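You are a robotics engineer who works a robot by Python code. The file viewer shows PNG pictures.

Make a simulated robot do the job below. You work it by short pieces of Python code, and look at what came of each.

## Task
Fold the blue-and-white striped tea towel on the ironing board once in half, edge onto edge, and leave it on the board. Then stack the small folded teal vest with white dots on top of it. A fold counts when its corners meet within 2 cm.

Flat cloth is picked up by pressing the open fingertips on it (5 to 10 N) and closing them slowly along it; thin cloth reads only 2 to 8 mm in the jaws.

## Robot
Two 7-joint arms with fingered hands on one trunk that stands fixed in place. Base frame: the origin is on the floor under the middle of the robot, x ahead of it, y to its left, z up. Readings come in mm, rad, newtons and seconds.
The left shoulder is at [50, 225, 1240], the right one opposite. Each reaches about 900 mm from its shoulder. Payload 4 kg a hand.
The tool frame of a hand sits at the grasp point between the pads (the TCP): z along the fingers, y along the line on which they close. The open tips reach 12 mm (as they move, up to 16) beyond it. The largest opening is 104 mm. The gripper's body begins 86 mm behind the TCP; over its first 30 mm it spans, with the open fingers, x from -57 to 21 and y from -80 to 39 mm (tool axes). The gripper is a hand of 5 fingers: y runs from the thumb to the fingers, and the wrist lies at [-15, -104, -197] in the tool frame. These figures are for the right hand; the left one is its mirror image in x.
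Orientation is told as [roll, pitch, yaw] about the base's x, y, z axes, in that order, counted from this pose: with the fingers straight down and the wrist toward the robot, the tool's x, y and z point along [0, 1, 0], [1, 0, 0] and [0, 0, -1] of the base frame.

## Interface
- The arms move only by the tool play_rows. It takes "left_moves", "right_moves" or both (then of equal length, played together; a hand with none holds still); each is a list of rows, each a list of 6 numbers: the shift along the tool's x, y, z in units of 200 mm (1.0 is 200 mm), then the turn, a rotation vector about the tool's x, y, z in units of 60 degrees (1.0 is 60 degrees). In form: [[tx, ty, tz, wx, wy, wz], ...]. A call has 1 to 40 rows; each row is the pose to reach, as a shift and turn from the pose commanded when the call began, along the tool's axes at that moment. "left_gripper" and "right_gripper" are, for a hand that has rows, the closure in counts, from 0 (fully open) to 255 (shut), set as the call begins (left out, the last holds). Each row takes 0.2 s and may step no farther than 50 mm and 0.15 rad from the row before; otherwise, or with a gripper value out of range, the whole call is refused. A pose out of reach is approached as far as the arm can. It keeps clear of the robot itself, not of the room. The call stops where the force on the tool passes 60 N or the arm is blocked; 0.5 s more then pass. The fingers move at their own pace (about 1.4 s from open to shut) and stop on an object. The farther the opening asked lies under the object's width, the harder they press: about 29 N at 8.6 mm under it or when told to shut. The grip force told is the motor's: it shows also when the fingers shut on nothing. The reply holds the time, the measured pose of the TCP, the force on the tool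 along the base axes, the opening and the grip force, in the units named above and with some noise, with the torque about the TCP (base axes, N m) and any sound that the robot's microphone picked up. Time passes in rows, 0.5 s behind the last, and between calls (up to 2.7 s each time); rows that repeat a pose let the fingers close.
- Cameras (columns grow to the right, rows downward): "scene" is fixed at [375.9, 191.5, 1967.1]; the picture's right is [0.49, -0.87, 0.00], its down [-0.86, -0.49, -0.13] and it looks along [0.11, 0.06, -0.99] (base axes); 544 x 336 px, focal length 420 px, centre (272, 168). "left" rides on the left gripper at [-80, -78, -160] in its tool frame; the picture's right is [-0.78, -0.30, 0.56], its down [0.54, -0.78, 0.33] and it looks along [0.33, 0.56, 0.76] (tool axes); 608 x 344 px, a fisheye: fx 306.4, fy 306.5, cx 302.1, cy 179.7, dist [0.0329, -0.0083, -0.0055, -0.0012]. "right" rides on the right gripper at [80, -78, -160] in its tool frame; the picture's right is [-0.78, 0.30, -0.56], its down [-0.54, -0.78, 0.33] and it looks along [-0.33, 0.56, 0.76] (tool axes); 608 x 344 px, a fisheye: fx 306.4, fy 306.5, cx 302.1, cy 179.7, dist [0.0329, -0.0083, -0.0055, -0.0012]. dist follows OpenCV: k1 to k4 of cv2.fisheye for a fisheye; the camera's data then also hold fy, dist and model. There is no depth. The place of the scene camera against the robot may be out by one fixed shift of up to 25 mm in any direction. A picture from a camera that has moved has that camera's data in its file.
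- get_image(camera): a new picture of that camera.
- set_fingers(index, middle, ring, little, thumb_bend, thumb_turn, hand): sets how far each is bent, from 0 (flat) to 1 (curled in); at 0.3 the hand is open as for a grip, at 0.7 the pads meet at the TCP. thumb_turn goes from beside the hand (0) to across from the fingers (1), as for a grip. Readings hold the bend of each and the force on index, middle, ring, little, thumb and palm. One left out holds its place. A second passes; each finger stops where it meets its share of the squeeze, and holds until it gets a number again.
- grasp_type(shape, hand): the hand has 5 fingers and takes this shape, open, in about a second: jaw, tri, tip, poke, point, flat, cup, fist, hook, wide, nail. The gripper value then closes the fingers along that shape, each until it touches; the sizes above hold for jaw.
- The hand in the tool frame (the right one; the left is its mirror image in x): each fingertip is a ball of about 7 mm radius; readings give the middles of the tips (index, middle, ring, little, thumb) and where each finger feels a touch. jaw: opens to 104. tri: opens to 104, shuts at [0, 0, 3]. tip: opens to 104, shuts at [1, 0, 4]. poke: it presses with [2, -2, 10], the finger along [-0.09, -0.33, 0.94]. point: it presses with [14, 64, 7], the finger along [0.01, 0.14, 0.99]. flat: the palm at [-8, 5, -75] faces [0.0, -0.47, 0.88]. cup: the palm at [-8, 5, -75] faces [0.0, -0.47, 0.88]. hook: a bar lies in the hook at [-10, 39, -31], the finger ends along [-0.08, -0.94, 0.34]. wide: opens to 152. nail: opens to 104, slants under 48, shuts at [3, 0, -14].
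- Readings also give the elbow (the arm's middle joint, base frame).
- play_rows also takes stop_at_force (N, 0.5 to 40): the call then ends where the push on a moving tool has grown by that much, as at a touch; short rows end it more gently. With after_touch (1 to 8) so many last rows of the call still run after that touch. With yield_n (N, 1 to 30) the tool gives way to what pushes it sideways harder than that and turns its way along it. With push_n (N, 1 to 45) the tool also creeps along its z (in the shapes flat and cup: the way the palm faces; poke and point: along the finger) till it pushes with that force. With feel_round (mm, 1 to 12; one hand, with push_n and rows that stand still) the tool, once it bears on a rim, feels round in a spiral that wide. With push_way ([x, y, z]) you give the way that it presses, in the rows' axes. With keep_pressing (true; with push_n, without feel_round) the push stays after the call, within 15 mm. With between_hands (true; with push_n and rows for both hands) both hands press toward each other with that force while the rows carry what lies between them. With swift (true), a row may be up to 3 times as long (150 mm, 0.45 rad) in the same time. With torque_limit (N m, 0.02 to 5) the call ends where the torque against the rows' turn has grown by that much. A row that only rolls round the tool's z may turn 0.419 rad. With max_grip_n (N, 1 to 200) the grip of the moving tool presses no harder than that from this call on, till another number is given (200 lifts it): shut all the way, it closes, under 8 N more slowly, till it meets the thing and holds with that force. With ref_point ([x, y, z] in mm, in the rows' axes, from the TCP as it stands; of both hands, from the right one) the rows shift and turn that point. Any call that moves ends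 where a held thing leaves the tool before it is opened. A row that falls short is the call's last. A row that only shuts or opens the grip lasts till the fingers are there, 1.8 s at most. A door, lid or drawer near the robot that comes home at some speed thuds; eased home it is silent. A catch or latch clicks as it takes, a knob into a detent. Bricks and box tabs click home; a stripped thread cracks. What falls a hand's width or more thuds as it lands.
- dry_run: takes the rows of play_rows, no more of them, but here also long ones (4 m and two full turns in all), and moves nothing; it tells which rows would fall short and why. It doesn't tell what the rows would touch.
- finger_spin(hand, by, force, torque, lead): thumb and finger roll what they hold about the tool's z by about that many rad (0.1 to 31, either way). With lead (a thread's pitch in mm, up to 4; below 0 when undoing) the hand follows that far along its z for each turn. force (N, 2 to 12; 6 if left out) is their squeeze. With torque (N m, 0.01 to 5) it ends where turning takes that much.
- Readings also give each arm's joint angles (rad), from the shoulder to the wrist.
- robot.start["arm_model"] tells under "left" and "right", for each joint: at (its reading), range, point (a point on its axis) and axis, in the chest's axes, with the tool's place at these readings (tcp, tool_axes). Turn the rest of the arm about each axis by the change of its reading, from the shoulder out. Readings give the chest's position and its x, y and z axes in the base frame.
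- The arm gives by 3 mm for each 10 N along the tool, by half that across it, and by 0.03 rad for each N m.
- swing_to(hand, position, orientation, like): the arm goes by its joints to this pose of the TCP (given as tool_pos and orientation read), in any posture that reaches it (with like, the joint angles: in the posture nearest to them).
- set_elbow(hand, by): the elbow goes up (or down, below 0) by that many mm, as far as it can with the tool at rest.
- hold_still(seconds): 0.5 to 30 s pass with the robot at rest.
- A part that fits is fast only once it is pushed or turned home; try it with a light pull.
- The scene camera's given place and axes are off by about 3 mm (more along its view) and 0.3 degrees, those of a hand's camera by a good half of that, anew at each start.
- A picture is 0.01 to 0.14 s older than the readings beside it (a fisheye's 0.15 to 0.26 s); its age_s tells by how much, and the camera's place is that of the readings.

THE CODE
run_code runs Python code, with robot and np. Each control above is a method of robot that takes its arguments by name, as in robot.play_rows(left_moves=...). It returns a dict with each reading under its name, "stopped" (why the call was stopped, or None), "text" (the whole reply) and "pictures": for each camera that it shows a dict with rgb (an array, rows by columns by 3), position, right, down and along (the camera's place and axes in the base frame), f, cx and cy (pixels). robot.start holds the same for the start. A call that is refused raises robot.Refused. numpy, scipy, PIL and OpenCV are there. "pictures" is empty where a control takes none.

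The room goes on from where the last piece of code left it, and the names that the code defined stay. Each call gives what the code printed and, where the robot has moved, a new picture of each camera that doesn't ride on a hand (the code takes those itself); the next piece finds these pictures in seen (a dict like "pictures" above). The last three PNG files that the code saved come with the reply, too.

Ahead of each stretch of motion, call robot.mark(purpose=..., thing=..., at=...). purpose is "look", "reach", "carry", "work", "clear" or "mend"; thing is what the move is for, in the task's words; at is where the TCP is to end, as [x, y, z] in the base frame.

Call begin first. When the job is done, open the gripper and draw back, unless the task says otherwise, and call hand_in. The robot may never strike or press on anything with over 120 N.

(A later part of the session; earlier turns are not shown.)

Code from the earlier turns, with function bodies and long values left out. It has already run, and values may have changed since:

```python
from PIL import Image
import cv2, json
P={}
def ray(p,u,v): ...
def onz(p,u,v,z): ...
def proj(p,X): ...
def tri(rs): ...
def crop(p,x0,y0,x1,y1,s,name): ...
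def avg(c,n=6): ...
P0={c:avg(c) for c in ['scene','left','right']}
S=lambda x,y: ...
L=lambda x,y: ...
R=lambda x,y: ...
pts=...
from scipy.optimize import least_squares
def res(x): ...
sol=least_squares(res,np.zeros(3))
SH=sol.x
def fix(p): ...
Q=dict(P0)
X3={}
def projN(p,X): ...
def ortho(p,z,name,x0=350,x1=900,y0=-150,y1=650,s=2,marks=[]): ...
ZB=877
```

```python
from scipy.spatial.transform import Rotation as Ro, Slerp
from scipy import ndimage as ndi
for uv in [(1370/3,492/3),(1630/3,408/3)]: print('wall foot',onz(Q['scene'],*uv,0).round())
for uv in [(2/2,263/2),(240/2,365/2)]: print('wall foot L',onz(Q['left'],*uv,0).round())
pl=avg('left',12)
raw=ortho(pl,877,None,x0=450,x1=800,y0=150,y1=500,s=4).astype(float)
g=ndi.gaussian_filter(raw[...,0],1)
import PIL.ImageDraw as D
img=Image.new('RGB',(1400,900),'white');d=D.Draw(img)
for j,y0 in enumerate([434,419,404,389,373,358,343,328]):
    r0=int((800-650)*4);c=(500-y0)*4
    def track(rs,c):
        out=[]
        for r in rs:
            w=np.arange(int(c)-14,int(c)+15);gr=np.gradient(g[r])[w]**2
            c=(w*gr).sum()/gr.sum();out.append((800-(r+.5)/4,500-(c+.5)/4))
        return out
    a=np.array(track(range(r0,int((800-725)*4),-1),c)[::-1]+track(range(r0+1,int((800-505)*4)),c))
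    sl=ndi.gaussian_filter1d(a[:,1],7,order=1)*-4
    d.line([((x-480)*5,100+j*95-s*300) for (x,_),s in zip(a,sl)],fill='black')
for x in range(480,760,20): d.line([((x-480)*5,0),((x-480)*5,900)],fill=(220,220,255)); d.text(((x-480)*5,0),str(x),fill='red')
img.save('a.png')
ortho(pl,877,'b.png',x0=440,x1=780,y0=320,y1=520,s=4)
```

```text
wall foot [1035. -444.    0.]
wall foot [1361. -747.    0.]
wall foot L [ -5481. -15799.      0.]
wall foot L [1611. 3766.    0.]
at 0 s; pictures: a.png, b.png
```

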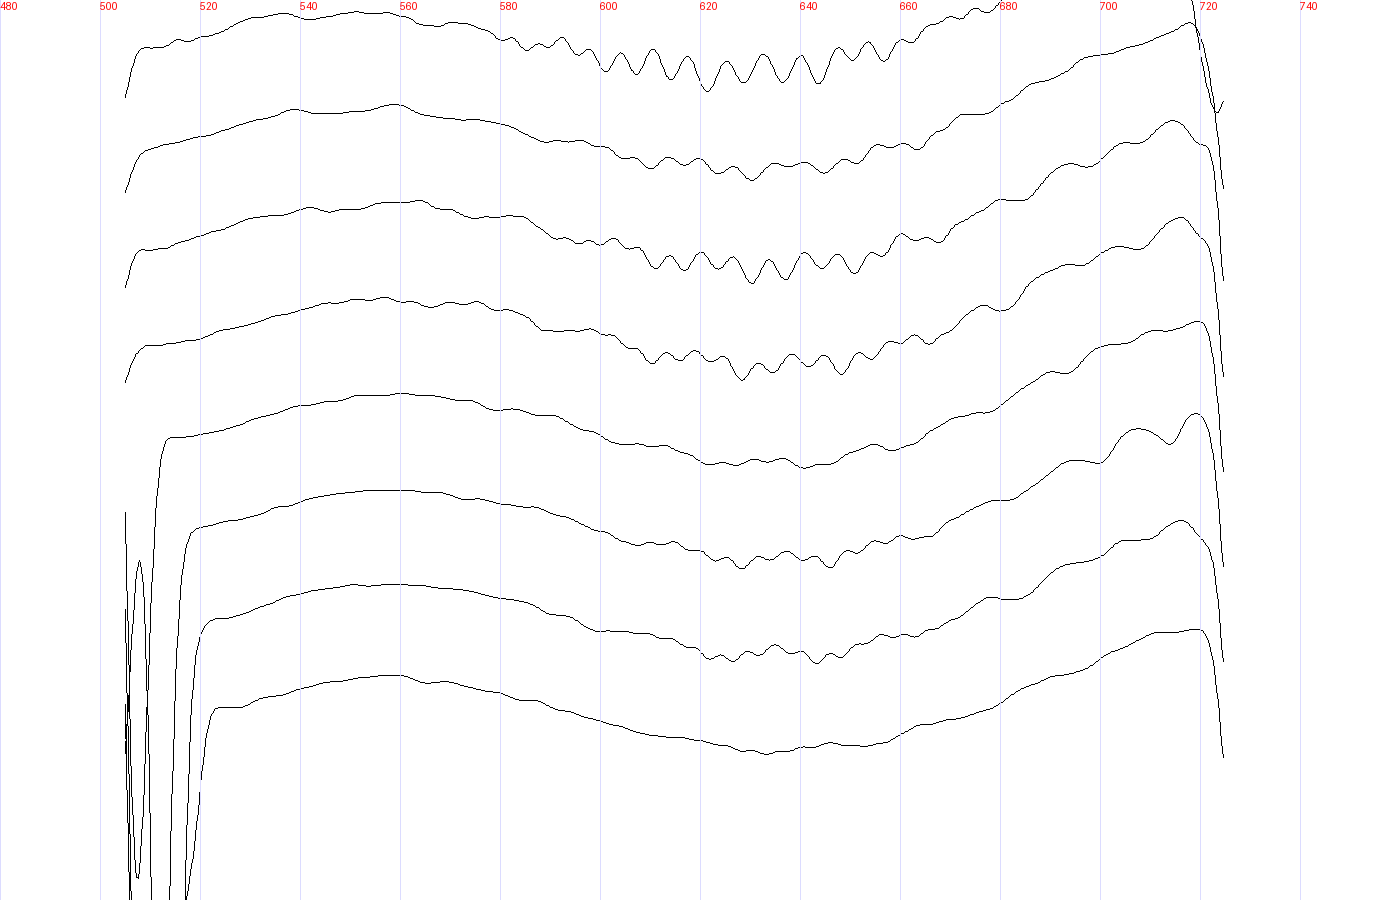

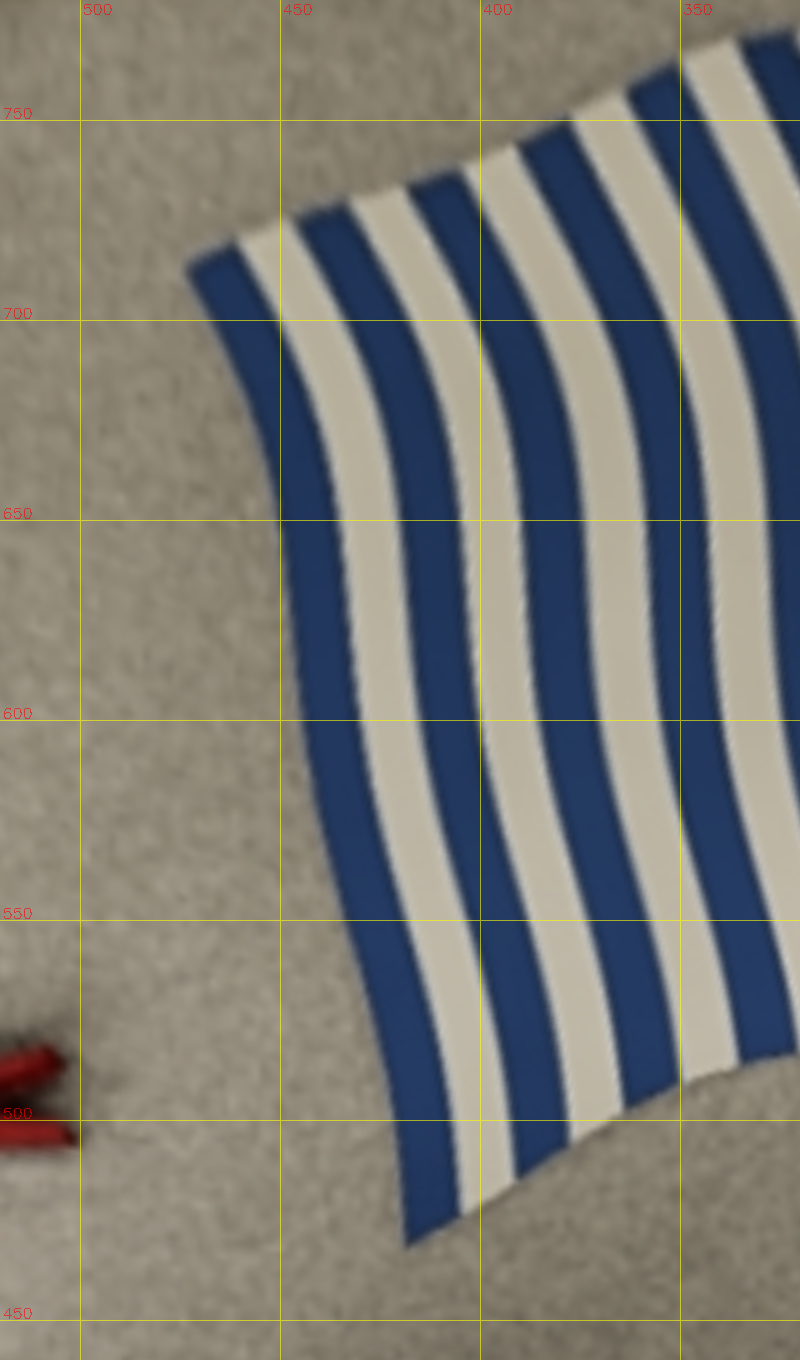

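```python
print('wall mark',tri([ray(Q['scene'],1262/3,90/3),ray(Q['right'],715/2,98/2)]))
o1,d1=ray(Q['scene'],1500/3,450/3);o2,d2=ray(Q['right'],1180/2,440/2)
t=np.linalg.solve(np.c_[d1[:2],-d2[:2]],(o2-o1)[:2]);print('wall end',(o1+d1*t[0])[:2])
print('iron tip',tri([ray(Q['scene'],542/3,210/3),ray(Q['left'],616/2,331/2)]))
R0=np.array([[0,1,0],[1,0,0],[0,0,-1.]]).T
def Rrpy(o): return Ro.from_euler('xyz',o).as_matrix()@R0
def rpy(Rm): return Ro.from_matrix(Rm@R0.T).as_euler('xyz')
def Rh(hand,yaw,tilt=0,pitch=0):
    # tilt: index side lower, pitch: thumb side lower (deg)
    s=1 if hand=='right' else -1
    return Rrpy([0,0,np.radians(yaw)])@Ro.from_euler('y',-s*tilt,degrees=True).as_matrix()@Ro.from_euler('x',-pitch,degrees=True).as_matrix()
def wrist(hand,p,Rm):
    s=1 if hand=='right' else -1
    w=np.array(p)+Rm@np.array([-15*s,-104,-197]);return w.round(),round(np.linalg.norm(w-[50,-225*s,1240]))
cmd={h:(np.array(robot.start[h+'_tool_pos']),Rrpy(robot.start[h+'_orientation'])) for h in ['left','right']}
def rows_of(hand,poses):
    p0,Rm0=cmd[hand]
    return [list(np.r_[Rm0.T@(np.array(p)-p0)/200,Ro.from_matrix(Rm0.T@Rm).as_rotvec()/np.radians(60)].astype(float)) for p,Rm in poses]
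for h,p,a in [('left',(707,431,890),(-66,18,2)),('right',(508,388,890),(100,22,3)),('left',(765,225,895),(-80,20,-20)),('right',(560,185,895),(100,15,20))]:
    Rm=Rh(h,*a);print(h,wrist(h,p,Rm),'z',Rm[:,2].round(2),'y',Rm[:,1].round(2))
    s=1 if h=='right' else -1
    print([ (np.array(p)+Rm@np.array([x*s,y,z])).round(1) for x,y,z in [(6,28,8),(-11,28,8),(0,-28,7),(80,-78,-160)]])
```

```text
wall mark (array([ 929.24308539,  104.80657738, 1040.11720901]), [1.6, 1.6])
wall end [ 939.38764646 -351.02427304]
iron tip (array([601.47657143, 607.76562581, 881.84822728]), [1.7, 1.7])
left (array([ 620.,  514., 1078.]), 659) z [ 0.3   0.09 -0.95] y [ 0.4  -0.92  0.03]
[array([715.3, 403.7, 881.5]), array([730. , 410.3, 886.7]), array([698. , 457.3, 882.4]), array([ 559.1,  456.6, 1014.8])]
right (array([ 471.,  266., 1073.]), 668) z [ 0.36  0.12 -0.93] y [-0.19  0.98  0.05]
[array([500. , 415.4, 881.7]), array([515.5, 418.1, 888.1]), array([515.9, 361.4, 882.2]), array([ 392.5,  280. , 1004.4])]
left (array([ 699.,  244., 1108.]), 663) z [ 0.26  0.39 -0.88] y [ 0.28 -0.91 -0.32]
[array([769.3, 201.8, 876.9]), array([785. , 204.6, 882.7]), array([759. , 253.1, 897.8]), array([ 628.1,  219.7, 1034. ])]
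right (array([ 565.,   18., 1043.]), 602) z [ 0.18  0.38 -0.91] y [-0.25  0.91  0.33]
[array([548.7, 212.5, 895.4]), array([564.9, 215.4, 899.8]), array([568.3, 162.2, 879.4]), array([474.6,  39.9, 993.8])]
at 0 s; pictures: none, as the robot has not moved
```

```python
from scipy.interpolate import CubicSpline, PchipInterpolator
def path(keys,n,ease=0.6,ts=None):
    ts=np.linspace(0,1,len(keys)) if ts is None else np.array(ts)
    Ps=np.array([k[0] for k in keys],float)
    f=CubicSpline(ts,Ps,bc_type='natural') if len(keys)>2 else (lambda t:Ps[0]+(Ps[1]-Ps[0])*t)
    sl=Slerp(ts,Ro.from_matrix([k[1] for k in keys]))
    out=[]
    for i in range(1,n+1):
        t=i/n; t=(1-ease)*t+ease*(3*t*t-2*t**3); t=min(max(t,0),1)
        out.append((np.array(f(t)),sl(t).as_matrix()))
    return out
def steps(hand,poses):
    pp=[cmd[hand]]+list(poses)
    return (round(max(np.linalg.norm(np.array(a[0])-b[0]) for a,b in zip(pp,pp[1:])),1),round(max(Ro.from_matrix(a[1].T@b[1]).magnitude() for a,b in zip(pp,pp[1:])),3))
GL=(np.array([707,431,890.]),Rh('left',-66,18,2)); GR=(np.array([508,388,890.]),Rh('right',100,22,3))
up=np.array([0,0,1.])
def mid(a,b,t): return Slerp([0,1],Ro.from_matrix([a,b]))(t).as_matrix()
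apL=path([cmd['left'],((600,452,1030),mid(cmd['left'][1],GL[1],.55)),(GL[0]+35*up,GL[1])],17)
apR=path([cmd['right'],((525,215,1020),mid(cmd['right'][1],GR[1],.55)),(GR[0]+35*up,GR[1])],17)
print(steps('left',apL),steps('right',apR))
EL=(np.array([758,228,897.]),Rh('left',-76,20,-15));ER=(np.array([555,185,897.]),Rh('right',100,15,15))
fL=path([GL,((715,400,950),mid(GL[1],EL[1],.2)),((733,330,985),mid(GL[1],EL[1],.5)),((750,260,950),mid(GL[1],EL[1],.8)),EL],14)
fR=path([GR,((515,357,950),mid(GR[1],ER[1],.2)),((531,287,985),mid(GR[1],ER[1],.5)),((548,217,950),mid(GR[1],ER[1],.8)),ER],14)
r=robot.dry_run(left_moves=rows_of('left',apL+[GL]+fL),right_moves=rows_of('right',apR+[GR]+fR))
print(r['text']);print(r.keys())
```

```text
(np.float64(26.4), 0.129) (np.float64(34.4), 0.119)
right hand would fall short: row 15, 16, 17, 18, 19, 20, 21, 22 (row 15: joint 2 at its end (1 is at the shoulder); short by 9.0 mm and 0.035 rad; another posture of the arm reaches the last pose)
left fingertips at the last pose, as now bent (base frame): [[773.0, 175.0, 879.0], [789.0, 179.0, 884.0], [804.0, 180.0, 893.0], [811.0, 180.0, 916.0], [741.0, 284.0, 910.0]]
right fingertips at the last pose, as now bent (base frame): [[537.0, 239.0, 907.0], [553.0, 243.0, 911.0], [569.0, 245.0, 919.0], [580.0, 240.0, 940.0], [570.0, 130.0, 880.0]]
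dict_keys(['stopped', 'text', 'right hand would fall short', 'left fingertips at the last pose, as now bent (base frame)', 'right fingertips at the last pose, as now bent (base frame)', 'pictures'])
at 0 s; pictures: scene
```

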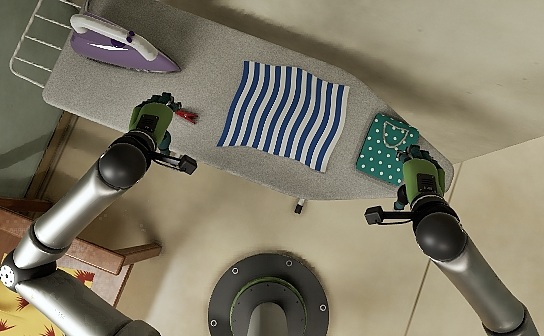

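```python
GL=(np.array([760,212,890.]),Rh('left',-68,15,2)); GR=(np.array([563,171,890.]),Rh('right',98,12,2))
print(wrist('left',*GL),wrist('right',*GR))
apL=path([cmd['left'],((630,345,1030),mid(cmd['left'][1],GL[1],.55)),(GL[0]+30*up,GL[1])],17)
apR=path([cmd['right'],((560,95,1030),mid(cmd['right'][1],GR[1],.55)),(GR[0]+30*up,GR[1])],17)
print(steps('left',apL),steps('right',apR))
for yE,pR in [(290,-10),(270,-15),(300,-5)]:
    ML=(GL[0]+[0,-50,95],Rh('left',-72,19,-8)); MR=(GR[0]+[0,-50,95],Rh('right',98,14,8))
    EL=(np.array([712,yE+43,897.]),Rh('left',-76,18,15));ER=(np.array([513,yE,897.]),Rh('right',100,15,pR))
    fL=path([GL,ML],4)+path([ML,((735,250,975),mid(ML[1],EL[1],.5)),EL],10)
    fR=path([GR,MR],4)+path([MR,((537,208,975),mid(MR[1],ER[1],.5)),ER],10)
    r=robot.dry_run(left_moves=rows_of('left',apL+[GL]+fL),right_moves=rows_of('right',apR+[GR]+fR))
    print(yE,pR,wrist('left',*EL),wrist('right',*ER),r['text'].split('left fingertips')[0])
```

```text
(array([ 686.,  301., 1081.]), 660) (array([ 553.,   58., 1082.]), 598)
(np.float64(35.7), 0.131) (np.float64(19.9), 0.113)
290 -10 (array([ 640.,  471., 1057.]), 665) (array([ 485.,  216., 1106.]), 634) every row is in reach

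270 -15 (array([ 640.,  451., 1057.]), 658) (array([ 480.,  214., 1111.]), 628) every row is in reach

300 -5 (array([ 640.,  481., 1057.]), 669) (array([ 490.,  208., 1099.]), 633) every row is in reach
at 0 s; pictures: scene
```

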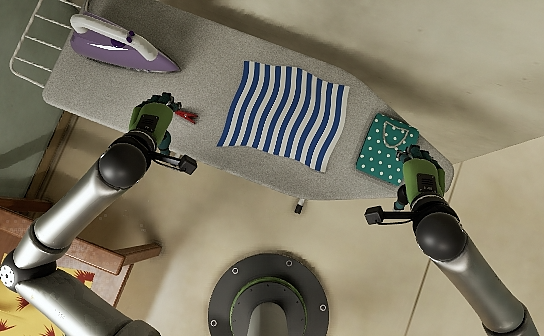

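```python
def body(hand,p,Rm):
    s=1 if hand=='right' else -1
    caps=[((x,-65,-160),(x,22,-90),22) for x in (2,-15,-38)]+[((x,22,-90),(x,52,-45),11) for x in (8,-11,-28,-46)]+[((x,52,-45),(x,30,5),10) for x in (8,-11,-28,-46)]
    caps+=[((0,-50,-110),(0,-55,-50),18),((0,-55,-50),(0,-30,5),10),((-15,-104,-197),(-15,-70,-150),45),((85,-86,-171),(85,-86,-171),24),((0,-90,-175),(85,-86,-171),12)]
    out=[]
    for a,b,r in caps:
        for t in np.linspace(0,1,8):
            q=np.array(a)*(1-t)+np.array(b)*t;q[0]*=s
            out.append(np.r_[np.array(p)+Rm@q,r])
    return np.array(out)
def gap(a,b):
    A=body('left',*a);B=body('right',*b)
    return round(float((np.linalg.norm(A[:,None,:3]-B[None,:,:3],axis=2)-A[:,None,3]-B[None,:,3]).min()))
print([gap(a,b) for a,b in zip(apL+[GL]+fL,apR+[GR]+fR)])
for tl,yl,tr in [(15,-68,12),(14,-66,16),(14,-70,18),(15,-72,15)]:
    a=(GL[0],Rh('left',yl,tl,2));b=(GR[0],Rh('right',98,tr,2));print(tl,yl,tr,gap(a,b),wrist('left',*a))
```

```text
[266, 254, 241, 228, 217, 209, 193, 167, 142, 119, 99, 83, 70, 55, 43, 36, 33, 33, 31, 29, 27, 26, 27, 30, 34, 38, 44, 49, 55, 59, 61, 63]
15 -68 12 33 (array([ 686.,  301., 1081.]), 660)
14 -66 16 34 (array([ 686.,  300., 1081.]), 659)
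14 -70 18 45 (array([ 692.,  305., 1081.]), 666)
15 -72 15 44 (array([ 692.,  306., 1081.]), 666)
at 0 s; pictures: none, as the robot has not moved
```

```python
GL=(np.array([760,212,890.]),Rh('left',-70,15,2)); GR=(np.array([563,171,890.]),Rh('right',98,15,2))
apL=path([cmd['left'],((630,345,1030),mid(cmd['left'][1],GL[1],.55)),(GL[0]+28*up,GL[1])],17)
apR=path([cmd['right'],((558,95,1030),mid(cmd['right'][1],GR[1],.55)),(GR[0]+28*up,GR[1])],17)
last={}
def play(L=None,Rr=None,show=True,**kw):
    global last
    a={}
    if L is not None: a['left_moves']=rows_of('left',L)
    if Rr is not None: a['right_moves']=rows_of('right',Rr)
    r=robot.play_rows(**a,**kw); last=r
    for h,ps in (('left',L),('right',Rr)):
        if ps is None: continue
        if r['stopped'] or 'push_n' in kw: cmd[h]=(np.array(r[h+'_tool_pos']),Rrpy(r[h+'_orientation']))
        else: cmd[h]=(np.array(ps[-1][0],float),ps[-1][1])
    if show: print(r['text'])
    return r
def tips(r,h): return (np.array(r[h+'_tool_pos'])+np.array(r[h+'_fingertips'])@Rrpy(r[h+'_orientation']).T).round(1)
def handpics(s=2):
    for c in ['left','right']:
        P[c]=avg(c,4); im=Image.fromarray(P[c]['rgb']);im.resize((im.width*s,im.height*s),Image.BICUBIC).save(c+'.png')
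robot.mark(purpose='reach',thing='striped tea towel (its two right corners)',at=[760,212,918])
r=play(apL,apR,left_gripper=152,right_gripper=152)
print(tips(r,'left'),tips(r,'right'));handpics()
```

```text
t: 4.3
left_tool_pos: [760.4, 212.6, 920.5]
left_orientation: [0.26, -0.033, -1.228]
left_wrist_force: [0.6, -0.9, 0.6]
left_ft_torque: [0.0, -0.01, -0.01]
left_width: 41.7
left_finger_force: 0.1
left_shape: jaw
left_bend: [0.54, 0.54, 0.54, 0.54, 0.54, 1.0]
left_finger forces: [0.0, 0.0, 0.0, 0.1, 0.1, 0.0]
left_fingertips: [[-5.8, 28.3, 4.3], [10.7, 28.3, 4.4], [27.3, 29.2, 0.1], [43.1, 30.9, -12.7], [0.4, -28.9, 2.9]]
left_joint angles: [1.11, 0.318, -0.618, 0.663, 1.239, -1.159, -1.318]
left_elbow: [359.0, 323.0, 1104.7]
right_tool_pos: [563.3, 171.2, 917.6]
right_orientation: [-0.26, -0.033, 1.717]
right_wrist_force: [0.0, -0.1, 0.0]
right_ft_torque: [0.02, 0.02, 0.01]
right_width: 41.6
right_finger_force: 0.0
right_shape: jaw
right_bend: [0.54, 0.54, 0.54, 0.53, 0.54, 1.0]
right_finger forces: [0.1, 0.0, 0.0, 0.0, 0.0, 0.1]
right_fingertips: [[5.9, 27.6, 4.0], [-10.8, 27.9, 4.0], [-26.5, 28.5, -0.3], [-41.7, 31.3, -11.8], [0.0, -28.1, 2.8]]
right_joint angles: [1.129, 0.051, -1.278, 1.199, 1.332, -0.963, -0.812]
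right_elbow: [368.6, -222.8, 1095.6]
left joints allow a turn about the tool's z of: [0.175, -1.745]
right joints allow a turn about the tool's z of: [1.92, -1.047]
chest position: [0.9, -0.6, 1239.0]
chest axes: [[1.0, 0.0, 0.0001], [0.0, 1.0, 0.0], [-0.0001, 0.0, 1.0]]
[[765.7 184.3 915.8]
 [780.7 189.8 919.9]
 [795.  194.2 928.4]
 [806.7 197.1 944.9]
 [751.8 240.1 916.8]] [[554.6 198.  913.1]
 [570.6 200.5 917.4]
 [584.4 202.9 925.6]
 [595.7 206.9 940.7]
 [568.1 143.6 914. ]]
at 4 s; pictures: scene, left.png, right.png
```

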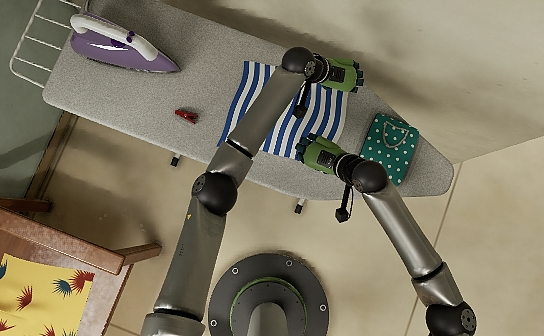

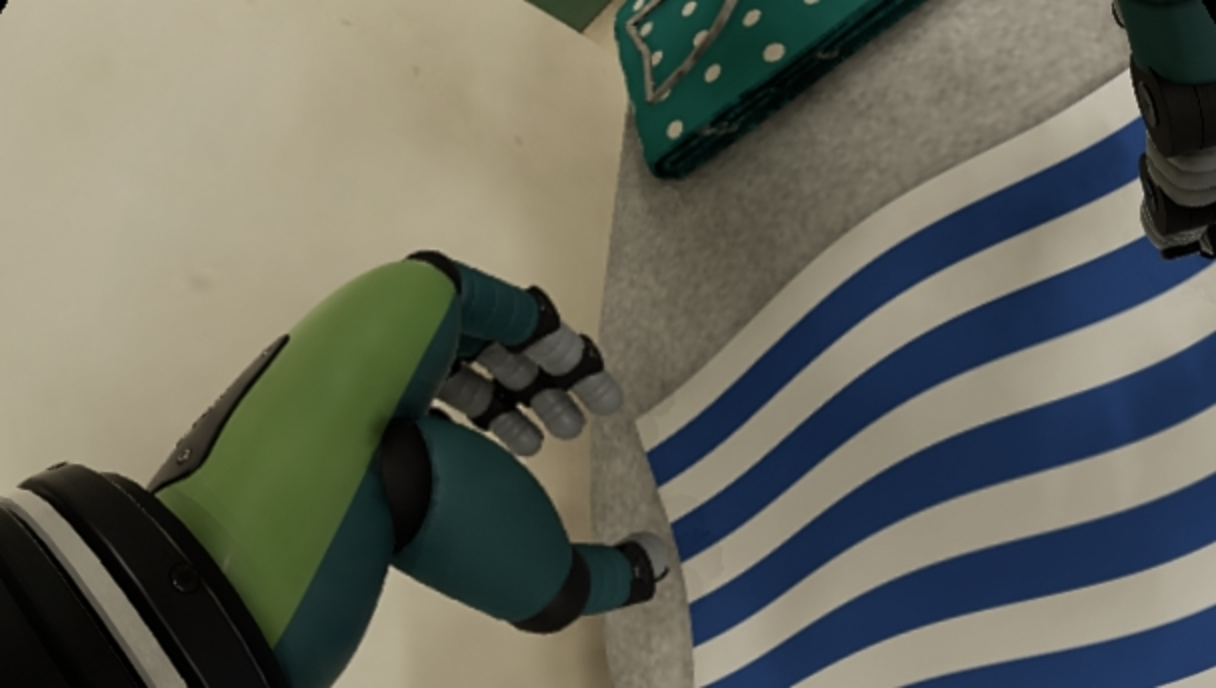

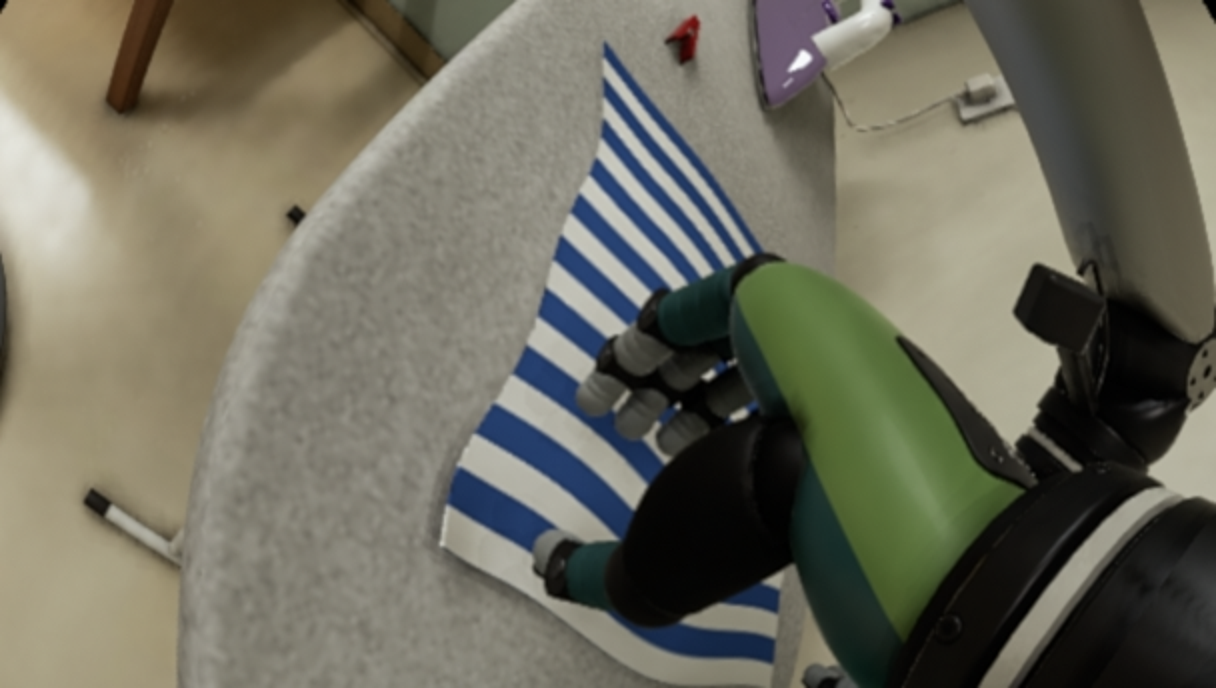

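```python
H=lambda x,y:(x/2-.5,y/2-.5)
print('FR',tri([ray(P['left'],*H(635,420)),ray(Q['scene'],*pts['FR']['scene']),ray(Q['right'],*pts['FR']['right'])]))
print('NR',tri([ray(P['right'],*H(440,546)),ray(Q['scene'],*pts['NR']['scene']),ray(Q['right'],*pts['NR']['right'])]))
print('NL',tri([ray(P['right'],*H(604,41)),ray(Q['scene'],*pts['NL']['scene']),ray(Q['left'],*pts['NL']['left'])]))
r=robot.get_image(camera='scene');print(r['text'][:200])
ortho(P['left'],877,'a.png',x0=660,x1=830,y0=110,y1=300,s=5,marks=tips(last,'left')[[0,1,4]])
ortho(P['right'],877,'b.png',x0=490,x1=660,y0=80,y1=270,s=5,marks=tips(last,'right')[[0,1,4]])
crop(P['left'],280,0,500,110,6,'c.png')
```

```text
FR (array([784.69335971, 182.90798709, 883.0860703 ]), [2.1, 2.9, 1.8])
NR (array([547.47178166, 131.55488639, 887.55986377]), [0.9, 1.0, 1.1])
NL (array([468.83106297, 418.28081162, 875.83768876]), [1.2, 0.7, 0.6])
taken
at 4 s; pictures: a.png, b.png, c.png
```

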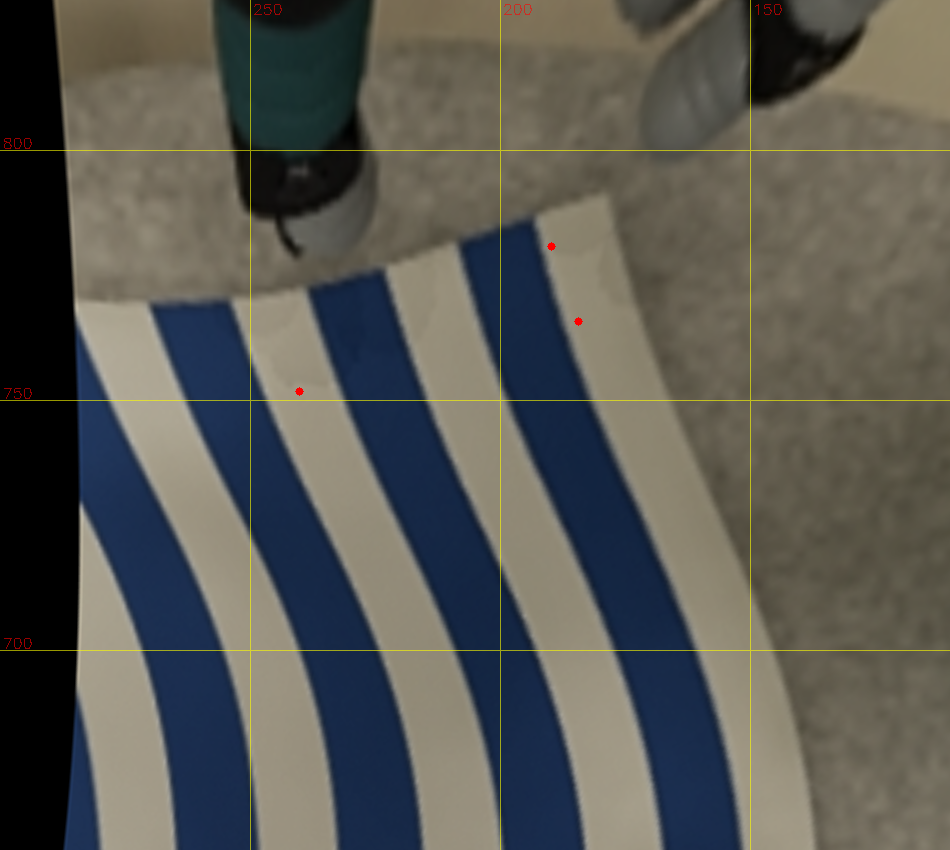

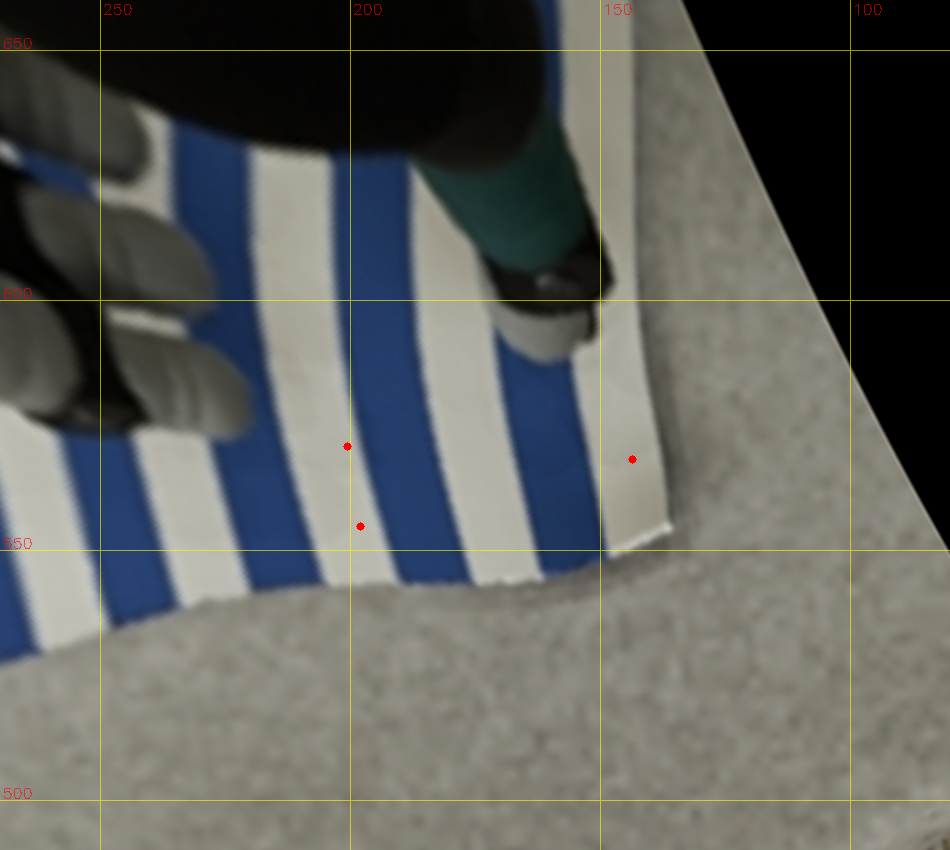

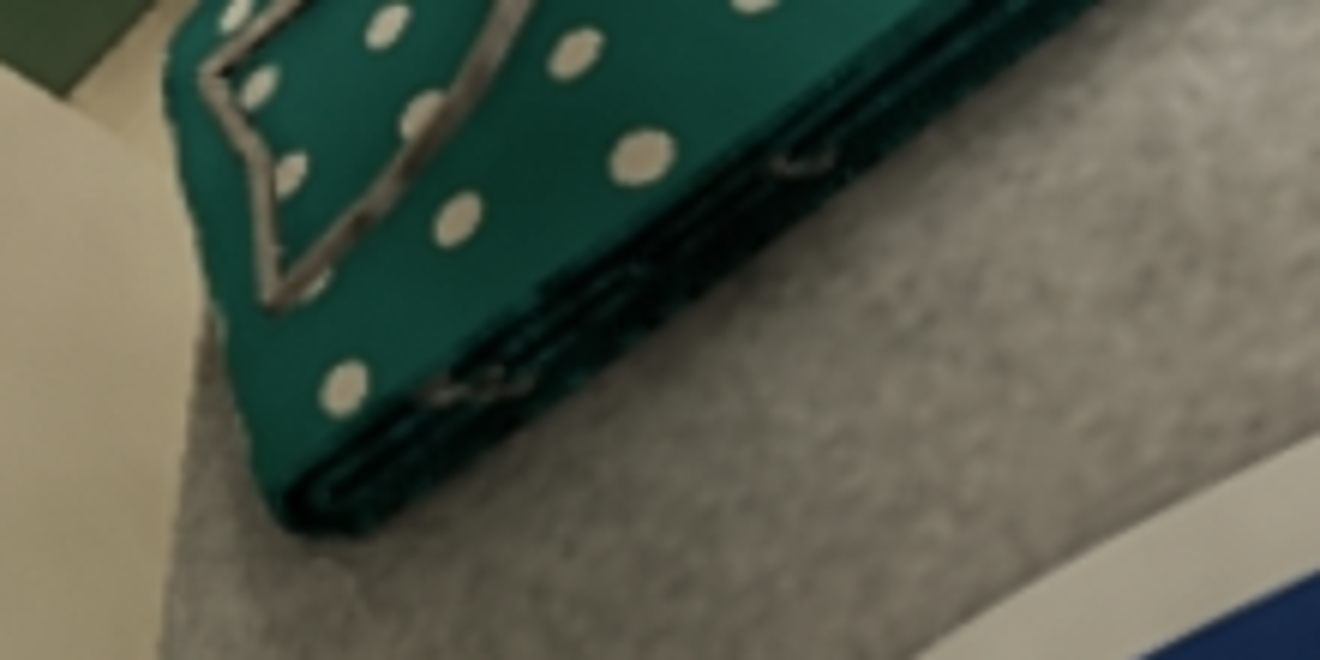

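```python
GL=(np.array([760,209.5,895.]),GL[1]); GR=(np.array([563,169.5,895.]),GR[1])
robot.mark(purpose='reach',thing='striped tea towel (its two right corners)',at=[760,209,889])
r=play(path([cmd['left'],GL],3),path([cmd['right'],GR],3),show=False)
def brief(r):
    print('t',r['t'],'stopped',r['stopped'])
    for h in ['left','right']:
        print(h,r[h+'_tool_pos'],r[h+'_orientation'],'F',r[h+'_wrist_force'],'w',r[h+'_width'],'grip',r[h+'_finger_force'],r[h+'_finger forces'])
    for l in r['text'].split('\n'):
        if not l.startswith(('left_','right_','chest','t:','left joints','right joints')): print('  >',l)
brief(r)
r=play([cmd['left']]*5,[cmd['right']]*5,push_n=7,show=False);brief(r)
print(tips(r,'left'),tips(r,'right'));handpics()
```

```text
t 5.4 stopped None
left [761.2, 211.5, 895.4] [0.26, -0.033, -1.226] F [-0.3, 0.5, -0.5] w 41.7 grip 0.1 [0.0, 0.1, 0.0, 0.1, 0.1, 0.1]
right [564.9, 169.3, 894.1] [-0.26, -0.033, 1.717] F [-0.2, 0.7, 1.0] w 41.6 grip 0.0 [0.0, 0.1, 0.1, 0.1, 0.0, 0.0]
t 6.5 stopped None
left [762.3, 211.7, 892.1] [0.265, -0.034, -1.225] F [-1.4, -1.2, 6.0] w 42.4 grip 0.0 [0.0, 0.1, 0.0, 0.1, 5.9, 0.0]
right [563.9, 170.4, 893.3] [-0.261, -0.03, 1.715] F [-2.7, -0.3, 6.7] w 42.5 grip 0.1 [0.1, 0.0, 0.0, 0.0, 1.1, 0.0]
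[[767.7 183.4 887.4]
 [782.7 188.9 891.6]
 [796.9 193.4 900.1]
 [808.5 196.4 916.7]
 [753.6 239.2 888.4]] [[555.3 197.2 888.7]
 [571.2 199.7 893.1]
 [585.1 202.  901.3]
 [596.4 206.1 916.4]
 [568.6 142.8 889.8]]
at 7 s; pictures: scene, left.png, right.png
```

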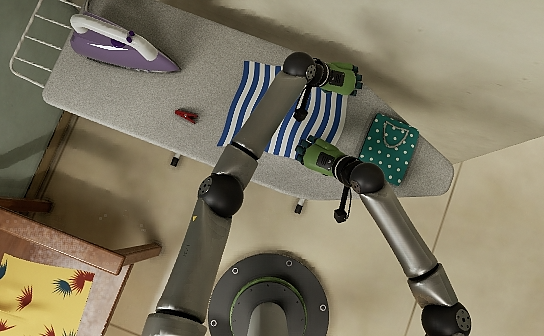

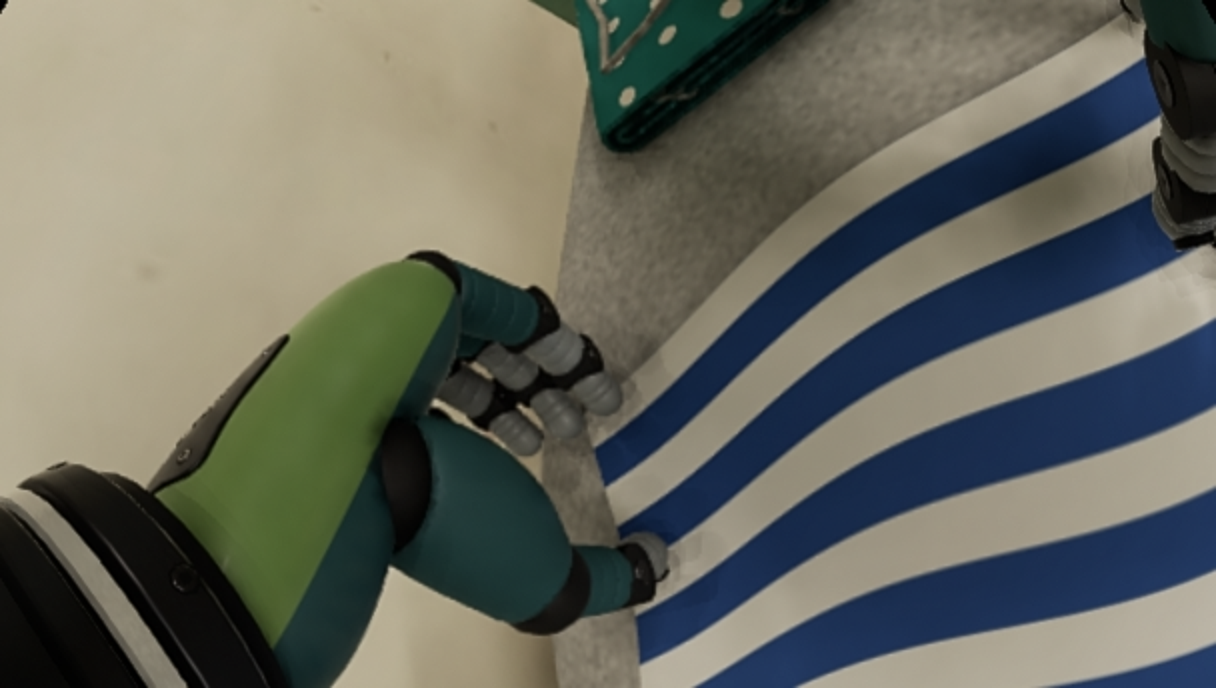

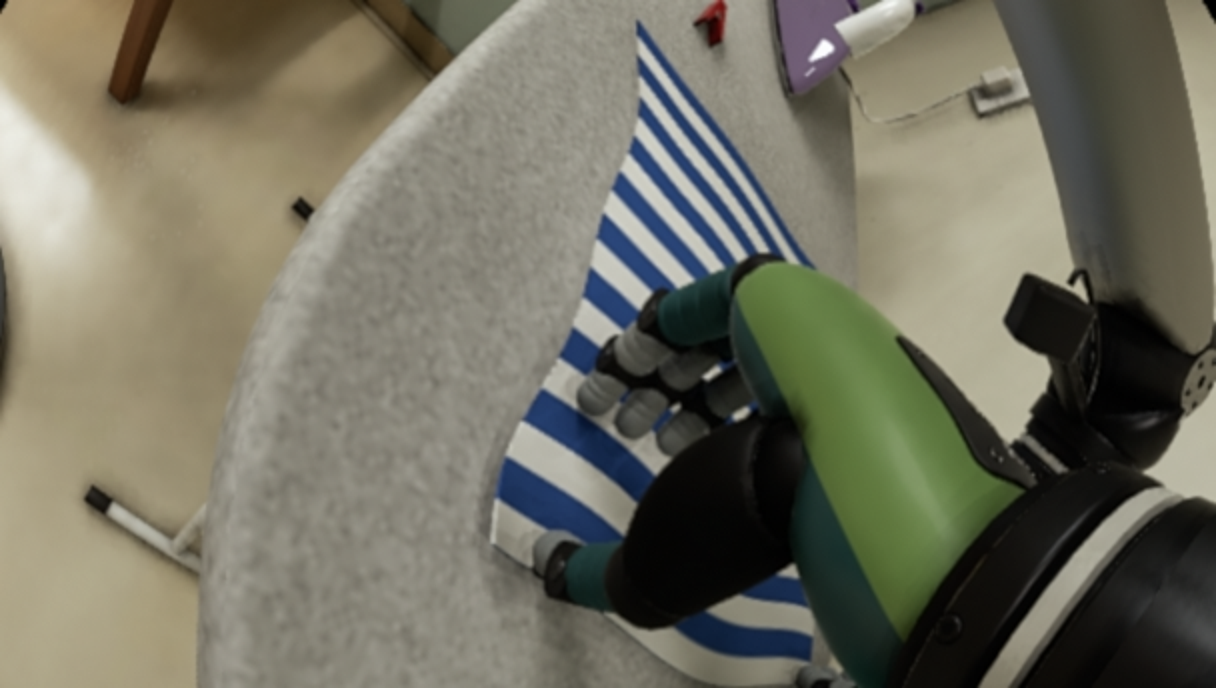

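```python
def about(hand,pt,dR):
    p,Rm=cmd[hand];pt=np.array(pt,float);R2=Rm@dR
    return (p+Rm@pt-R2@pt,R2)
dR=Ro.from_euler('x',3,degrees=True).as_matrix()
a=about('left',(0,-29,12),dR);b=about('right',(0,-29,12),dR)
robot.mark(purpose='reach',thing='striped tea towel (its two right corners)',at=[762,211,890])
r=play(path([cmd['left'],a],2)+[a]*3,path([cmd['right'],b],2)+[b]*3,push_n=8,show=False);brief(r)
print(tips(r,'left'),tips(r,'right'));print(r['left_ft_torque'],r['right_ft_torque'])
```

```text
t 7.8 stopped None
left [763.1, 208.1, 894.1] [0.269, 0.003, -1.223] F [-2.6, 1.0, 8.6] w 41.2 grip 0.1 [0.9, 0.1, 0.0, 0.0, 0.1, 0.0]
right [565.2, 171.5, 892.9] [-0.265, 0.006, 1.708] F [-2.2, -1.0, 9.6] w 41.5 grip 0.1 [8.5, 0.0, 0.0, 0.0, 0.1, 0.0]
[[767.9 181.1 888.4]
 [783.5 185.4 892.6]
 [797.8 189.6 901.2]
 [809.5 192.  917.7]
 [754.3 235.7 891.5]] [[556.5 197.1 887.6]
 [572.7 200.7 891.7]
 [586.6 203.3 900. ]
 [597.7 207.7 915. ]
 [569.8 143.7 890.4]]
[-0.29, 0.0, -0.11] [0.25, 0.17, 0.09]
at 8 s; pictures: scene
```

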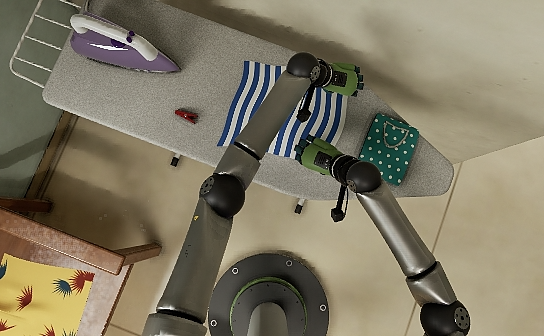

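```python
def cop(r,h):
    Rm=Rrpy(r[h+'_orientation']);F=Rm.T@np.array(r[h+'_wrist_force']);T=Rm.T@np.array(r[h+'_ft_torque'])*1000
    z=12
    return np.round([(-T[1]+z*F[0])/F[2],(T[0]+z*F[1])/F[2]],1)
print(cop(last,'left'),cop(last,'right'))
dR=Ro.from_euler('x',-2.1,degrees=True).as_matrix()
a=about('left',(0,29,12),dR);b=about('right',(0,29,12),dR)
r=play([a]*3,[b]*3,push_n=9,show=False);brief(r)
print(tips(r,'left'),tips(r,'right'));print(cop(r,'left'),cop(r,'right'))
```

```text
[-11.5  35.5] [13.9 29.8]
t 8.7 stopped None
left [761.6, 210.2, 893.1] [0.265, -0.023, -1.229] F [-2.7, 1.1, 7.1] w 42.0 grip 0.1 [0.3, 0.1, 0.1, 0.1, 1.9, 0.0]
right [565.6, 170.5, 892.7] [-0.26, -0.024, 1.719] F [-1.9, -2.7, 10.3] w 41.5 grip 0.0 [4.7, 0.1, 0.0, 0.0, 0.4, 0.0]
[[766.6 182.2 888.3]
 [781.9 187.4 892.3]
 [796.2 191.7 900.8]
 [807.8 194.4 917.3]
 [753.  237.7 889.7]] [[556.9 197.7 888.1]
 [572.8 199.8 892.3]
 [586.7 202.3 900.5]
 [597.9 206.4 915.6]
 [570.5 142.9 889.3]]
[-10.2  17.1] [ 7.5 -1. ]
at 9 s; pictures: scene
```

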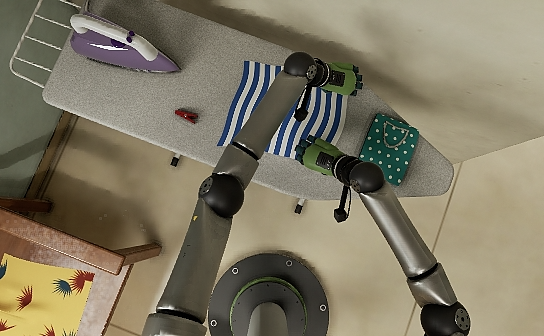

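```python
robot.mark(purpose='reach',thing='striped tea towel (pinch the right corners)',at=[762,210,892])
def pinch(g,dl,dr,n=2,f=8):
    a=about('left',(0,0,12),Ro.from_euler('x',-dl,degrees=True).as_matrix());b=about('right',(0,0,12),Ro.from_euler('x',-dr,degrees=True).as_matrix())
    r=play([a]*n,[b]*n,push_n=f,left_gripper=g,right_gripper=g,show=False);brief(r);print(cop(r,'left'),cop(r,'right'));return r
r=pinch(178,0.7,0.4)
r=pinch(204,0.7,0.7)
handpics()
```

```text
t 10.1 stopped stopped in row 2 (right hand): the held thing left the tool; the commanded pose is now the measured one
left [762.6, 208.2, 893.8] [0.262, -0.039, -1.234] F [-0.6, 0.1, 2.9] w 30.3 grip 0.1 [0.1, 0.1, 0.0, 0.1, 0.1, 0.0]
right [565.9, 171.6, 892.6] [-0.264, -0.035, 1.722] F [-0.3, -0.4, 5.3] w 30.2 grip 0.0 [3.8, 0.1, 0.0, 0.0, 0.1, 0.1]
  > stopped in row 2 (right hand): the held thing left the tool; the commanded pose is now the measured one
[ 2.1 12.2] [ 7.5 15.1]
t 11.4 stopped stopped in row 2 (right hand): the held thing left the tool; the commanded pose is now the measured one
left [763.2, 206.3, 893.6] [0.265, -0.052, -1.234] F [-0.4, 0.2, 1.0] w 20.6 grip 0.2 [0.1, 0.0, 0.1, 0.0, 0.0, 0.0]
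right [565.5, 171.8, 892.3] [-0.265, -0.044, 1.722] F [-0.3, -1.0, 4.5] w 20.1 grip 0.0 [3.3, 0.0, 0.0, 0.0, 0.0, 0.0]
  > stopped in row 2 (right hand): the held thing left the tool; the commanded pose is now the measured one
[-8.  -2.6] [8.1 8.3]
at 11 s; pictures: scene, left.png, right.png
```

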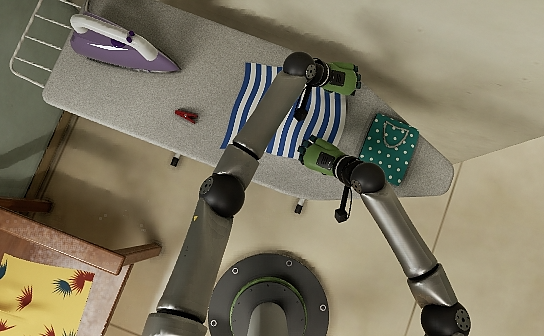

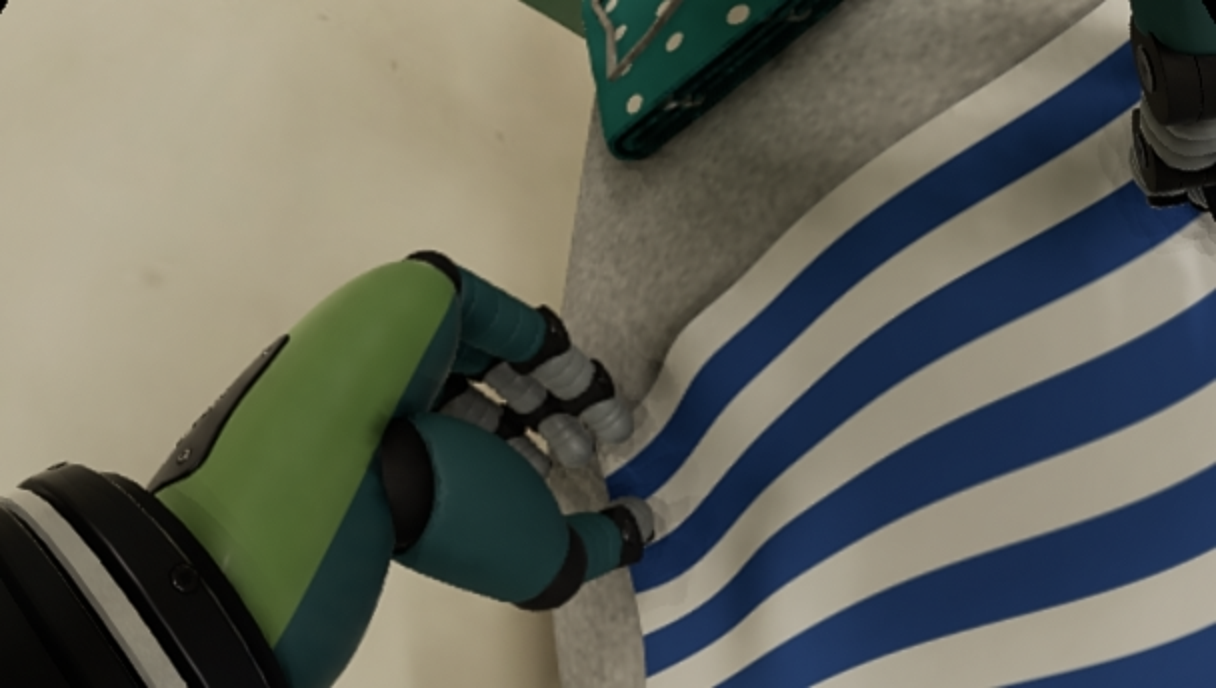

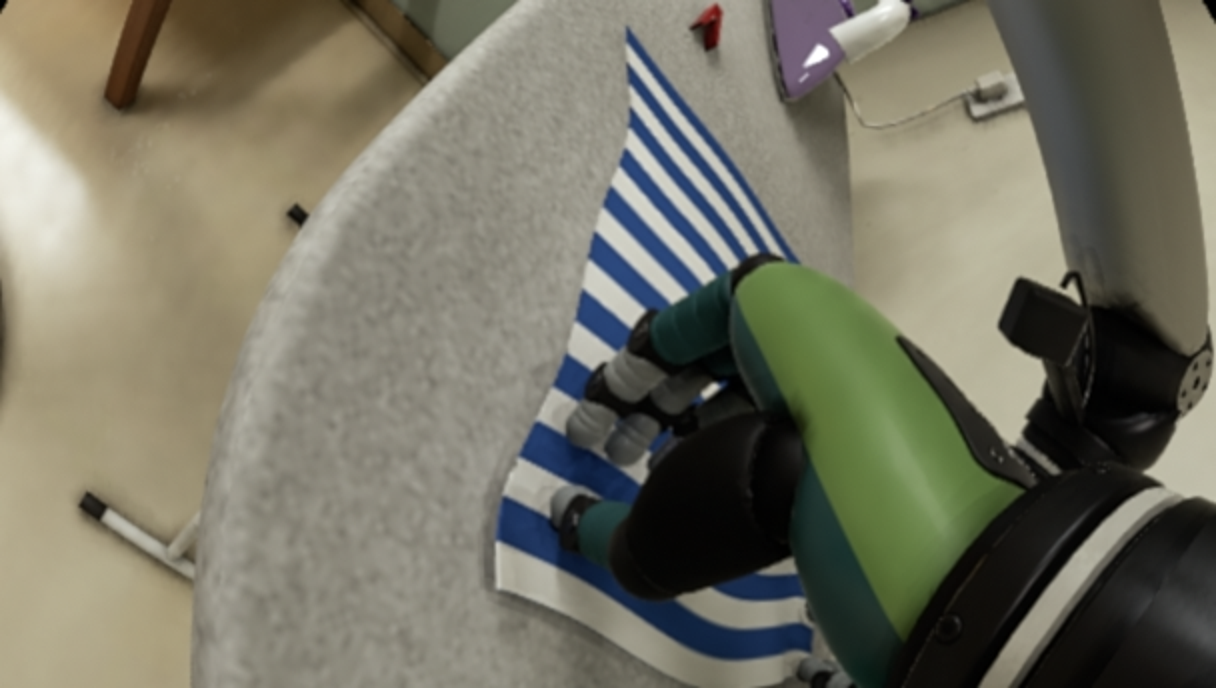

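```python
print(last['text'])
crop(P['left'],240,130,420,320,6,'a.png');crop(P['right'],210,150,390,340,6,'b.png')
ZB=880
ortho(P['left'],881,'c.png',x0=620,x1=830,y0=110,y1=320,s=5,marks=tips(last,'left')[[0,1,4]])
```

```text
t: 11.4
left_tool_pos: [763.2, 206.3, 893.6]
left_orientation: [0.265, -0.052, -1.234]
left_wrist_force: [-0.4, 0.2, 1.0]
left_ft_torque: [0.0, 0.01, 0.01]
left_width: 20.6
left_finger_force: 0.2
left_shape: jaw
left_bend: [0.62, 0.62, 0.62, 0.62, 0.62, 1.0]
left_finger forces: [0.1, 0.0, 0.1, 0.0, 0.0, 0.0]
left_fingertips: [[-6.2, 17.1, 4.2], [10.3, 17.0, 3.6], [27.2, 18.1, -0.3], [42.2, 19.9, -12.5], [-0.6, -18.4, 2.9]]
left_joint angles: [1.107, 0.269, -0.59, 0.548, 1.255, -1.107, -1.422]
left_elbow: [360.8, 306.9, 1103.5]
right_tool_pos: [565.5, 171.8, 892.3]
right_orientation: [-0.265, -0.044, 1.722]
right_wrist_force: [-0.3, -1.0, 4.5]
right_ft_torque: [0.02, 0.03, 0.02]
right_width: 20.1
right_finger_force: 0.0
right_shape: jaw
right_bend: [0.61, 0.62, 0.62, 0.62, 0.63, 1.0]
right_finger forces: [3.3, 0.0, 0.0, 0.0, 0.0, 0.0]
right_fingertips: [[5.9, 18.4, 3.9], [-10.7, 17.7, 3.9], [-26.9, 18.1, 0.1], [-43.3, 19.7, -11.2], [-0.9, -16.6, 2.5]]
right_touch: [[8.8, 18.6, 12.0], -, -, -, -]
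right_joint angles: [1.086, 0.044, -1.276, 1.161, 1.326, -0.929, -0.866]
right_elbow: [363.7, -219.4, 1080.0]
left joints allow a turn about the tool's z of: [0.175, -1.745]
right joints allow a turn about the tool's z of: [1.92, -0.873]
chest position: [-1.1, -1.3, 1240.6]
chest axes: [[1.0, 0.0001, 0.0003], [-0.0001, 1.0, 0.0002], [-0.0003, -0.0002, 1.0]]
stopped in row 2 (right hand): the held thing left the tool; the commanded pose is now the measured one
at 11 s; pictures: a.png, b.png, c.png
```

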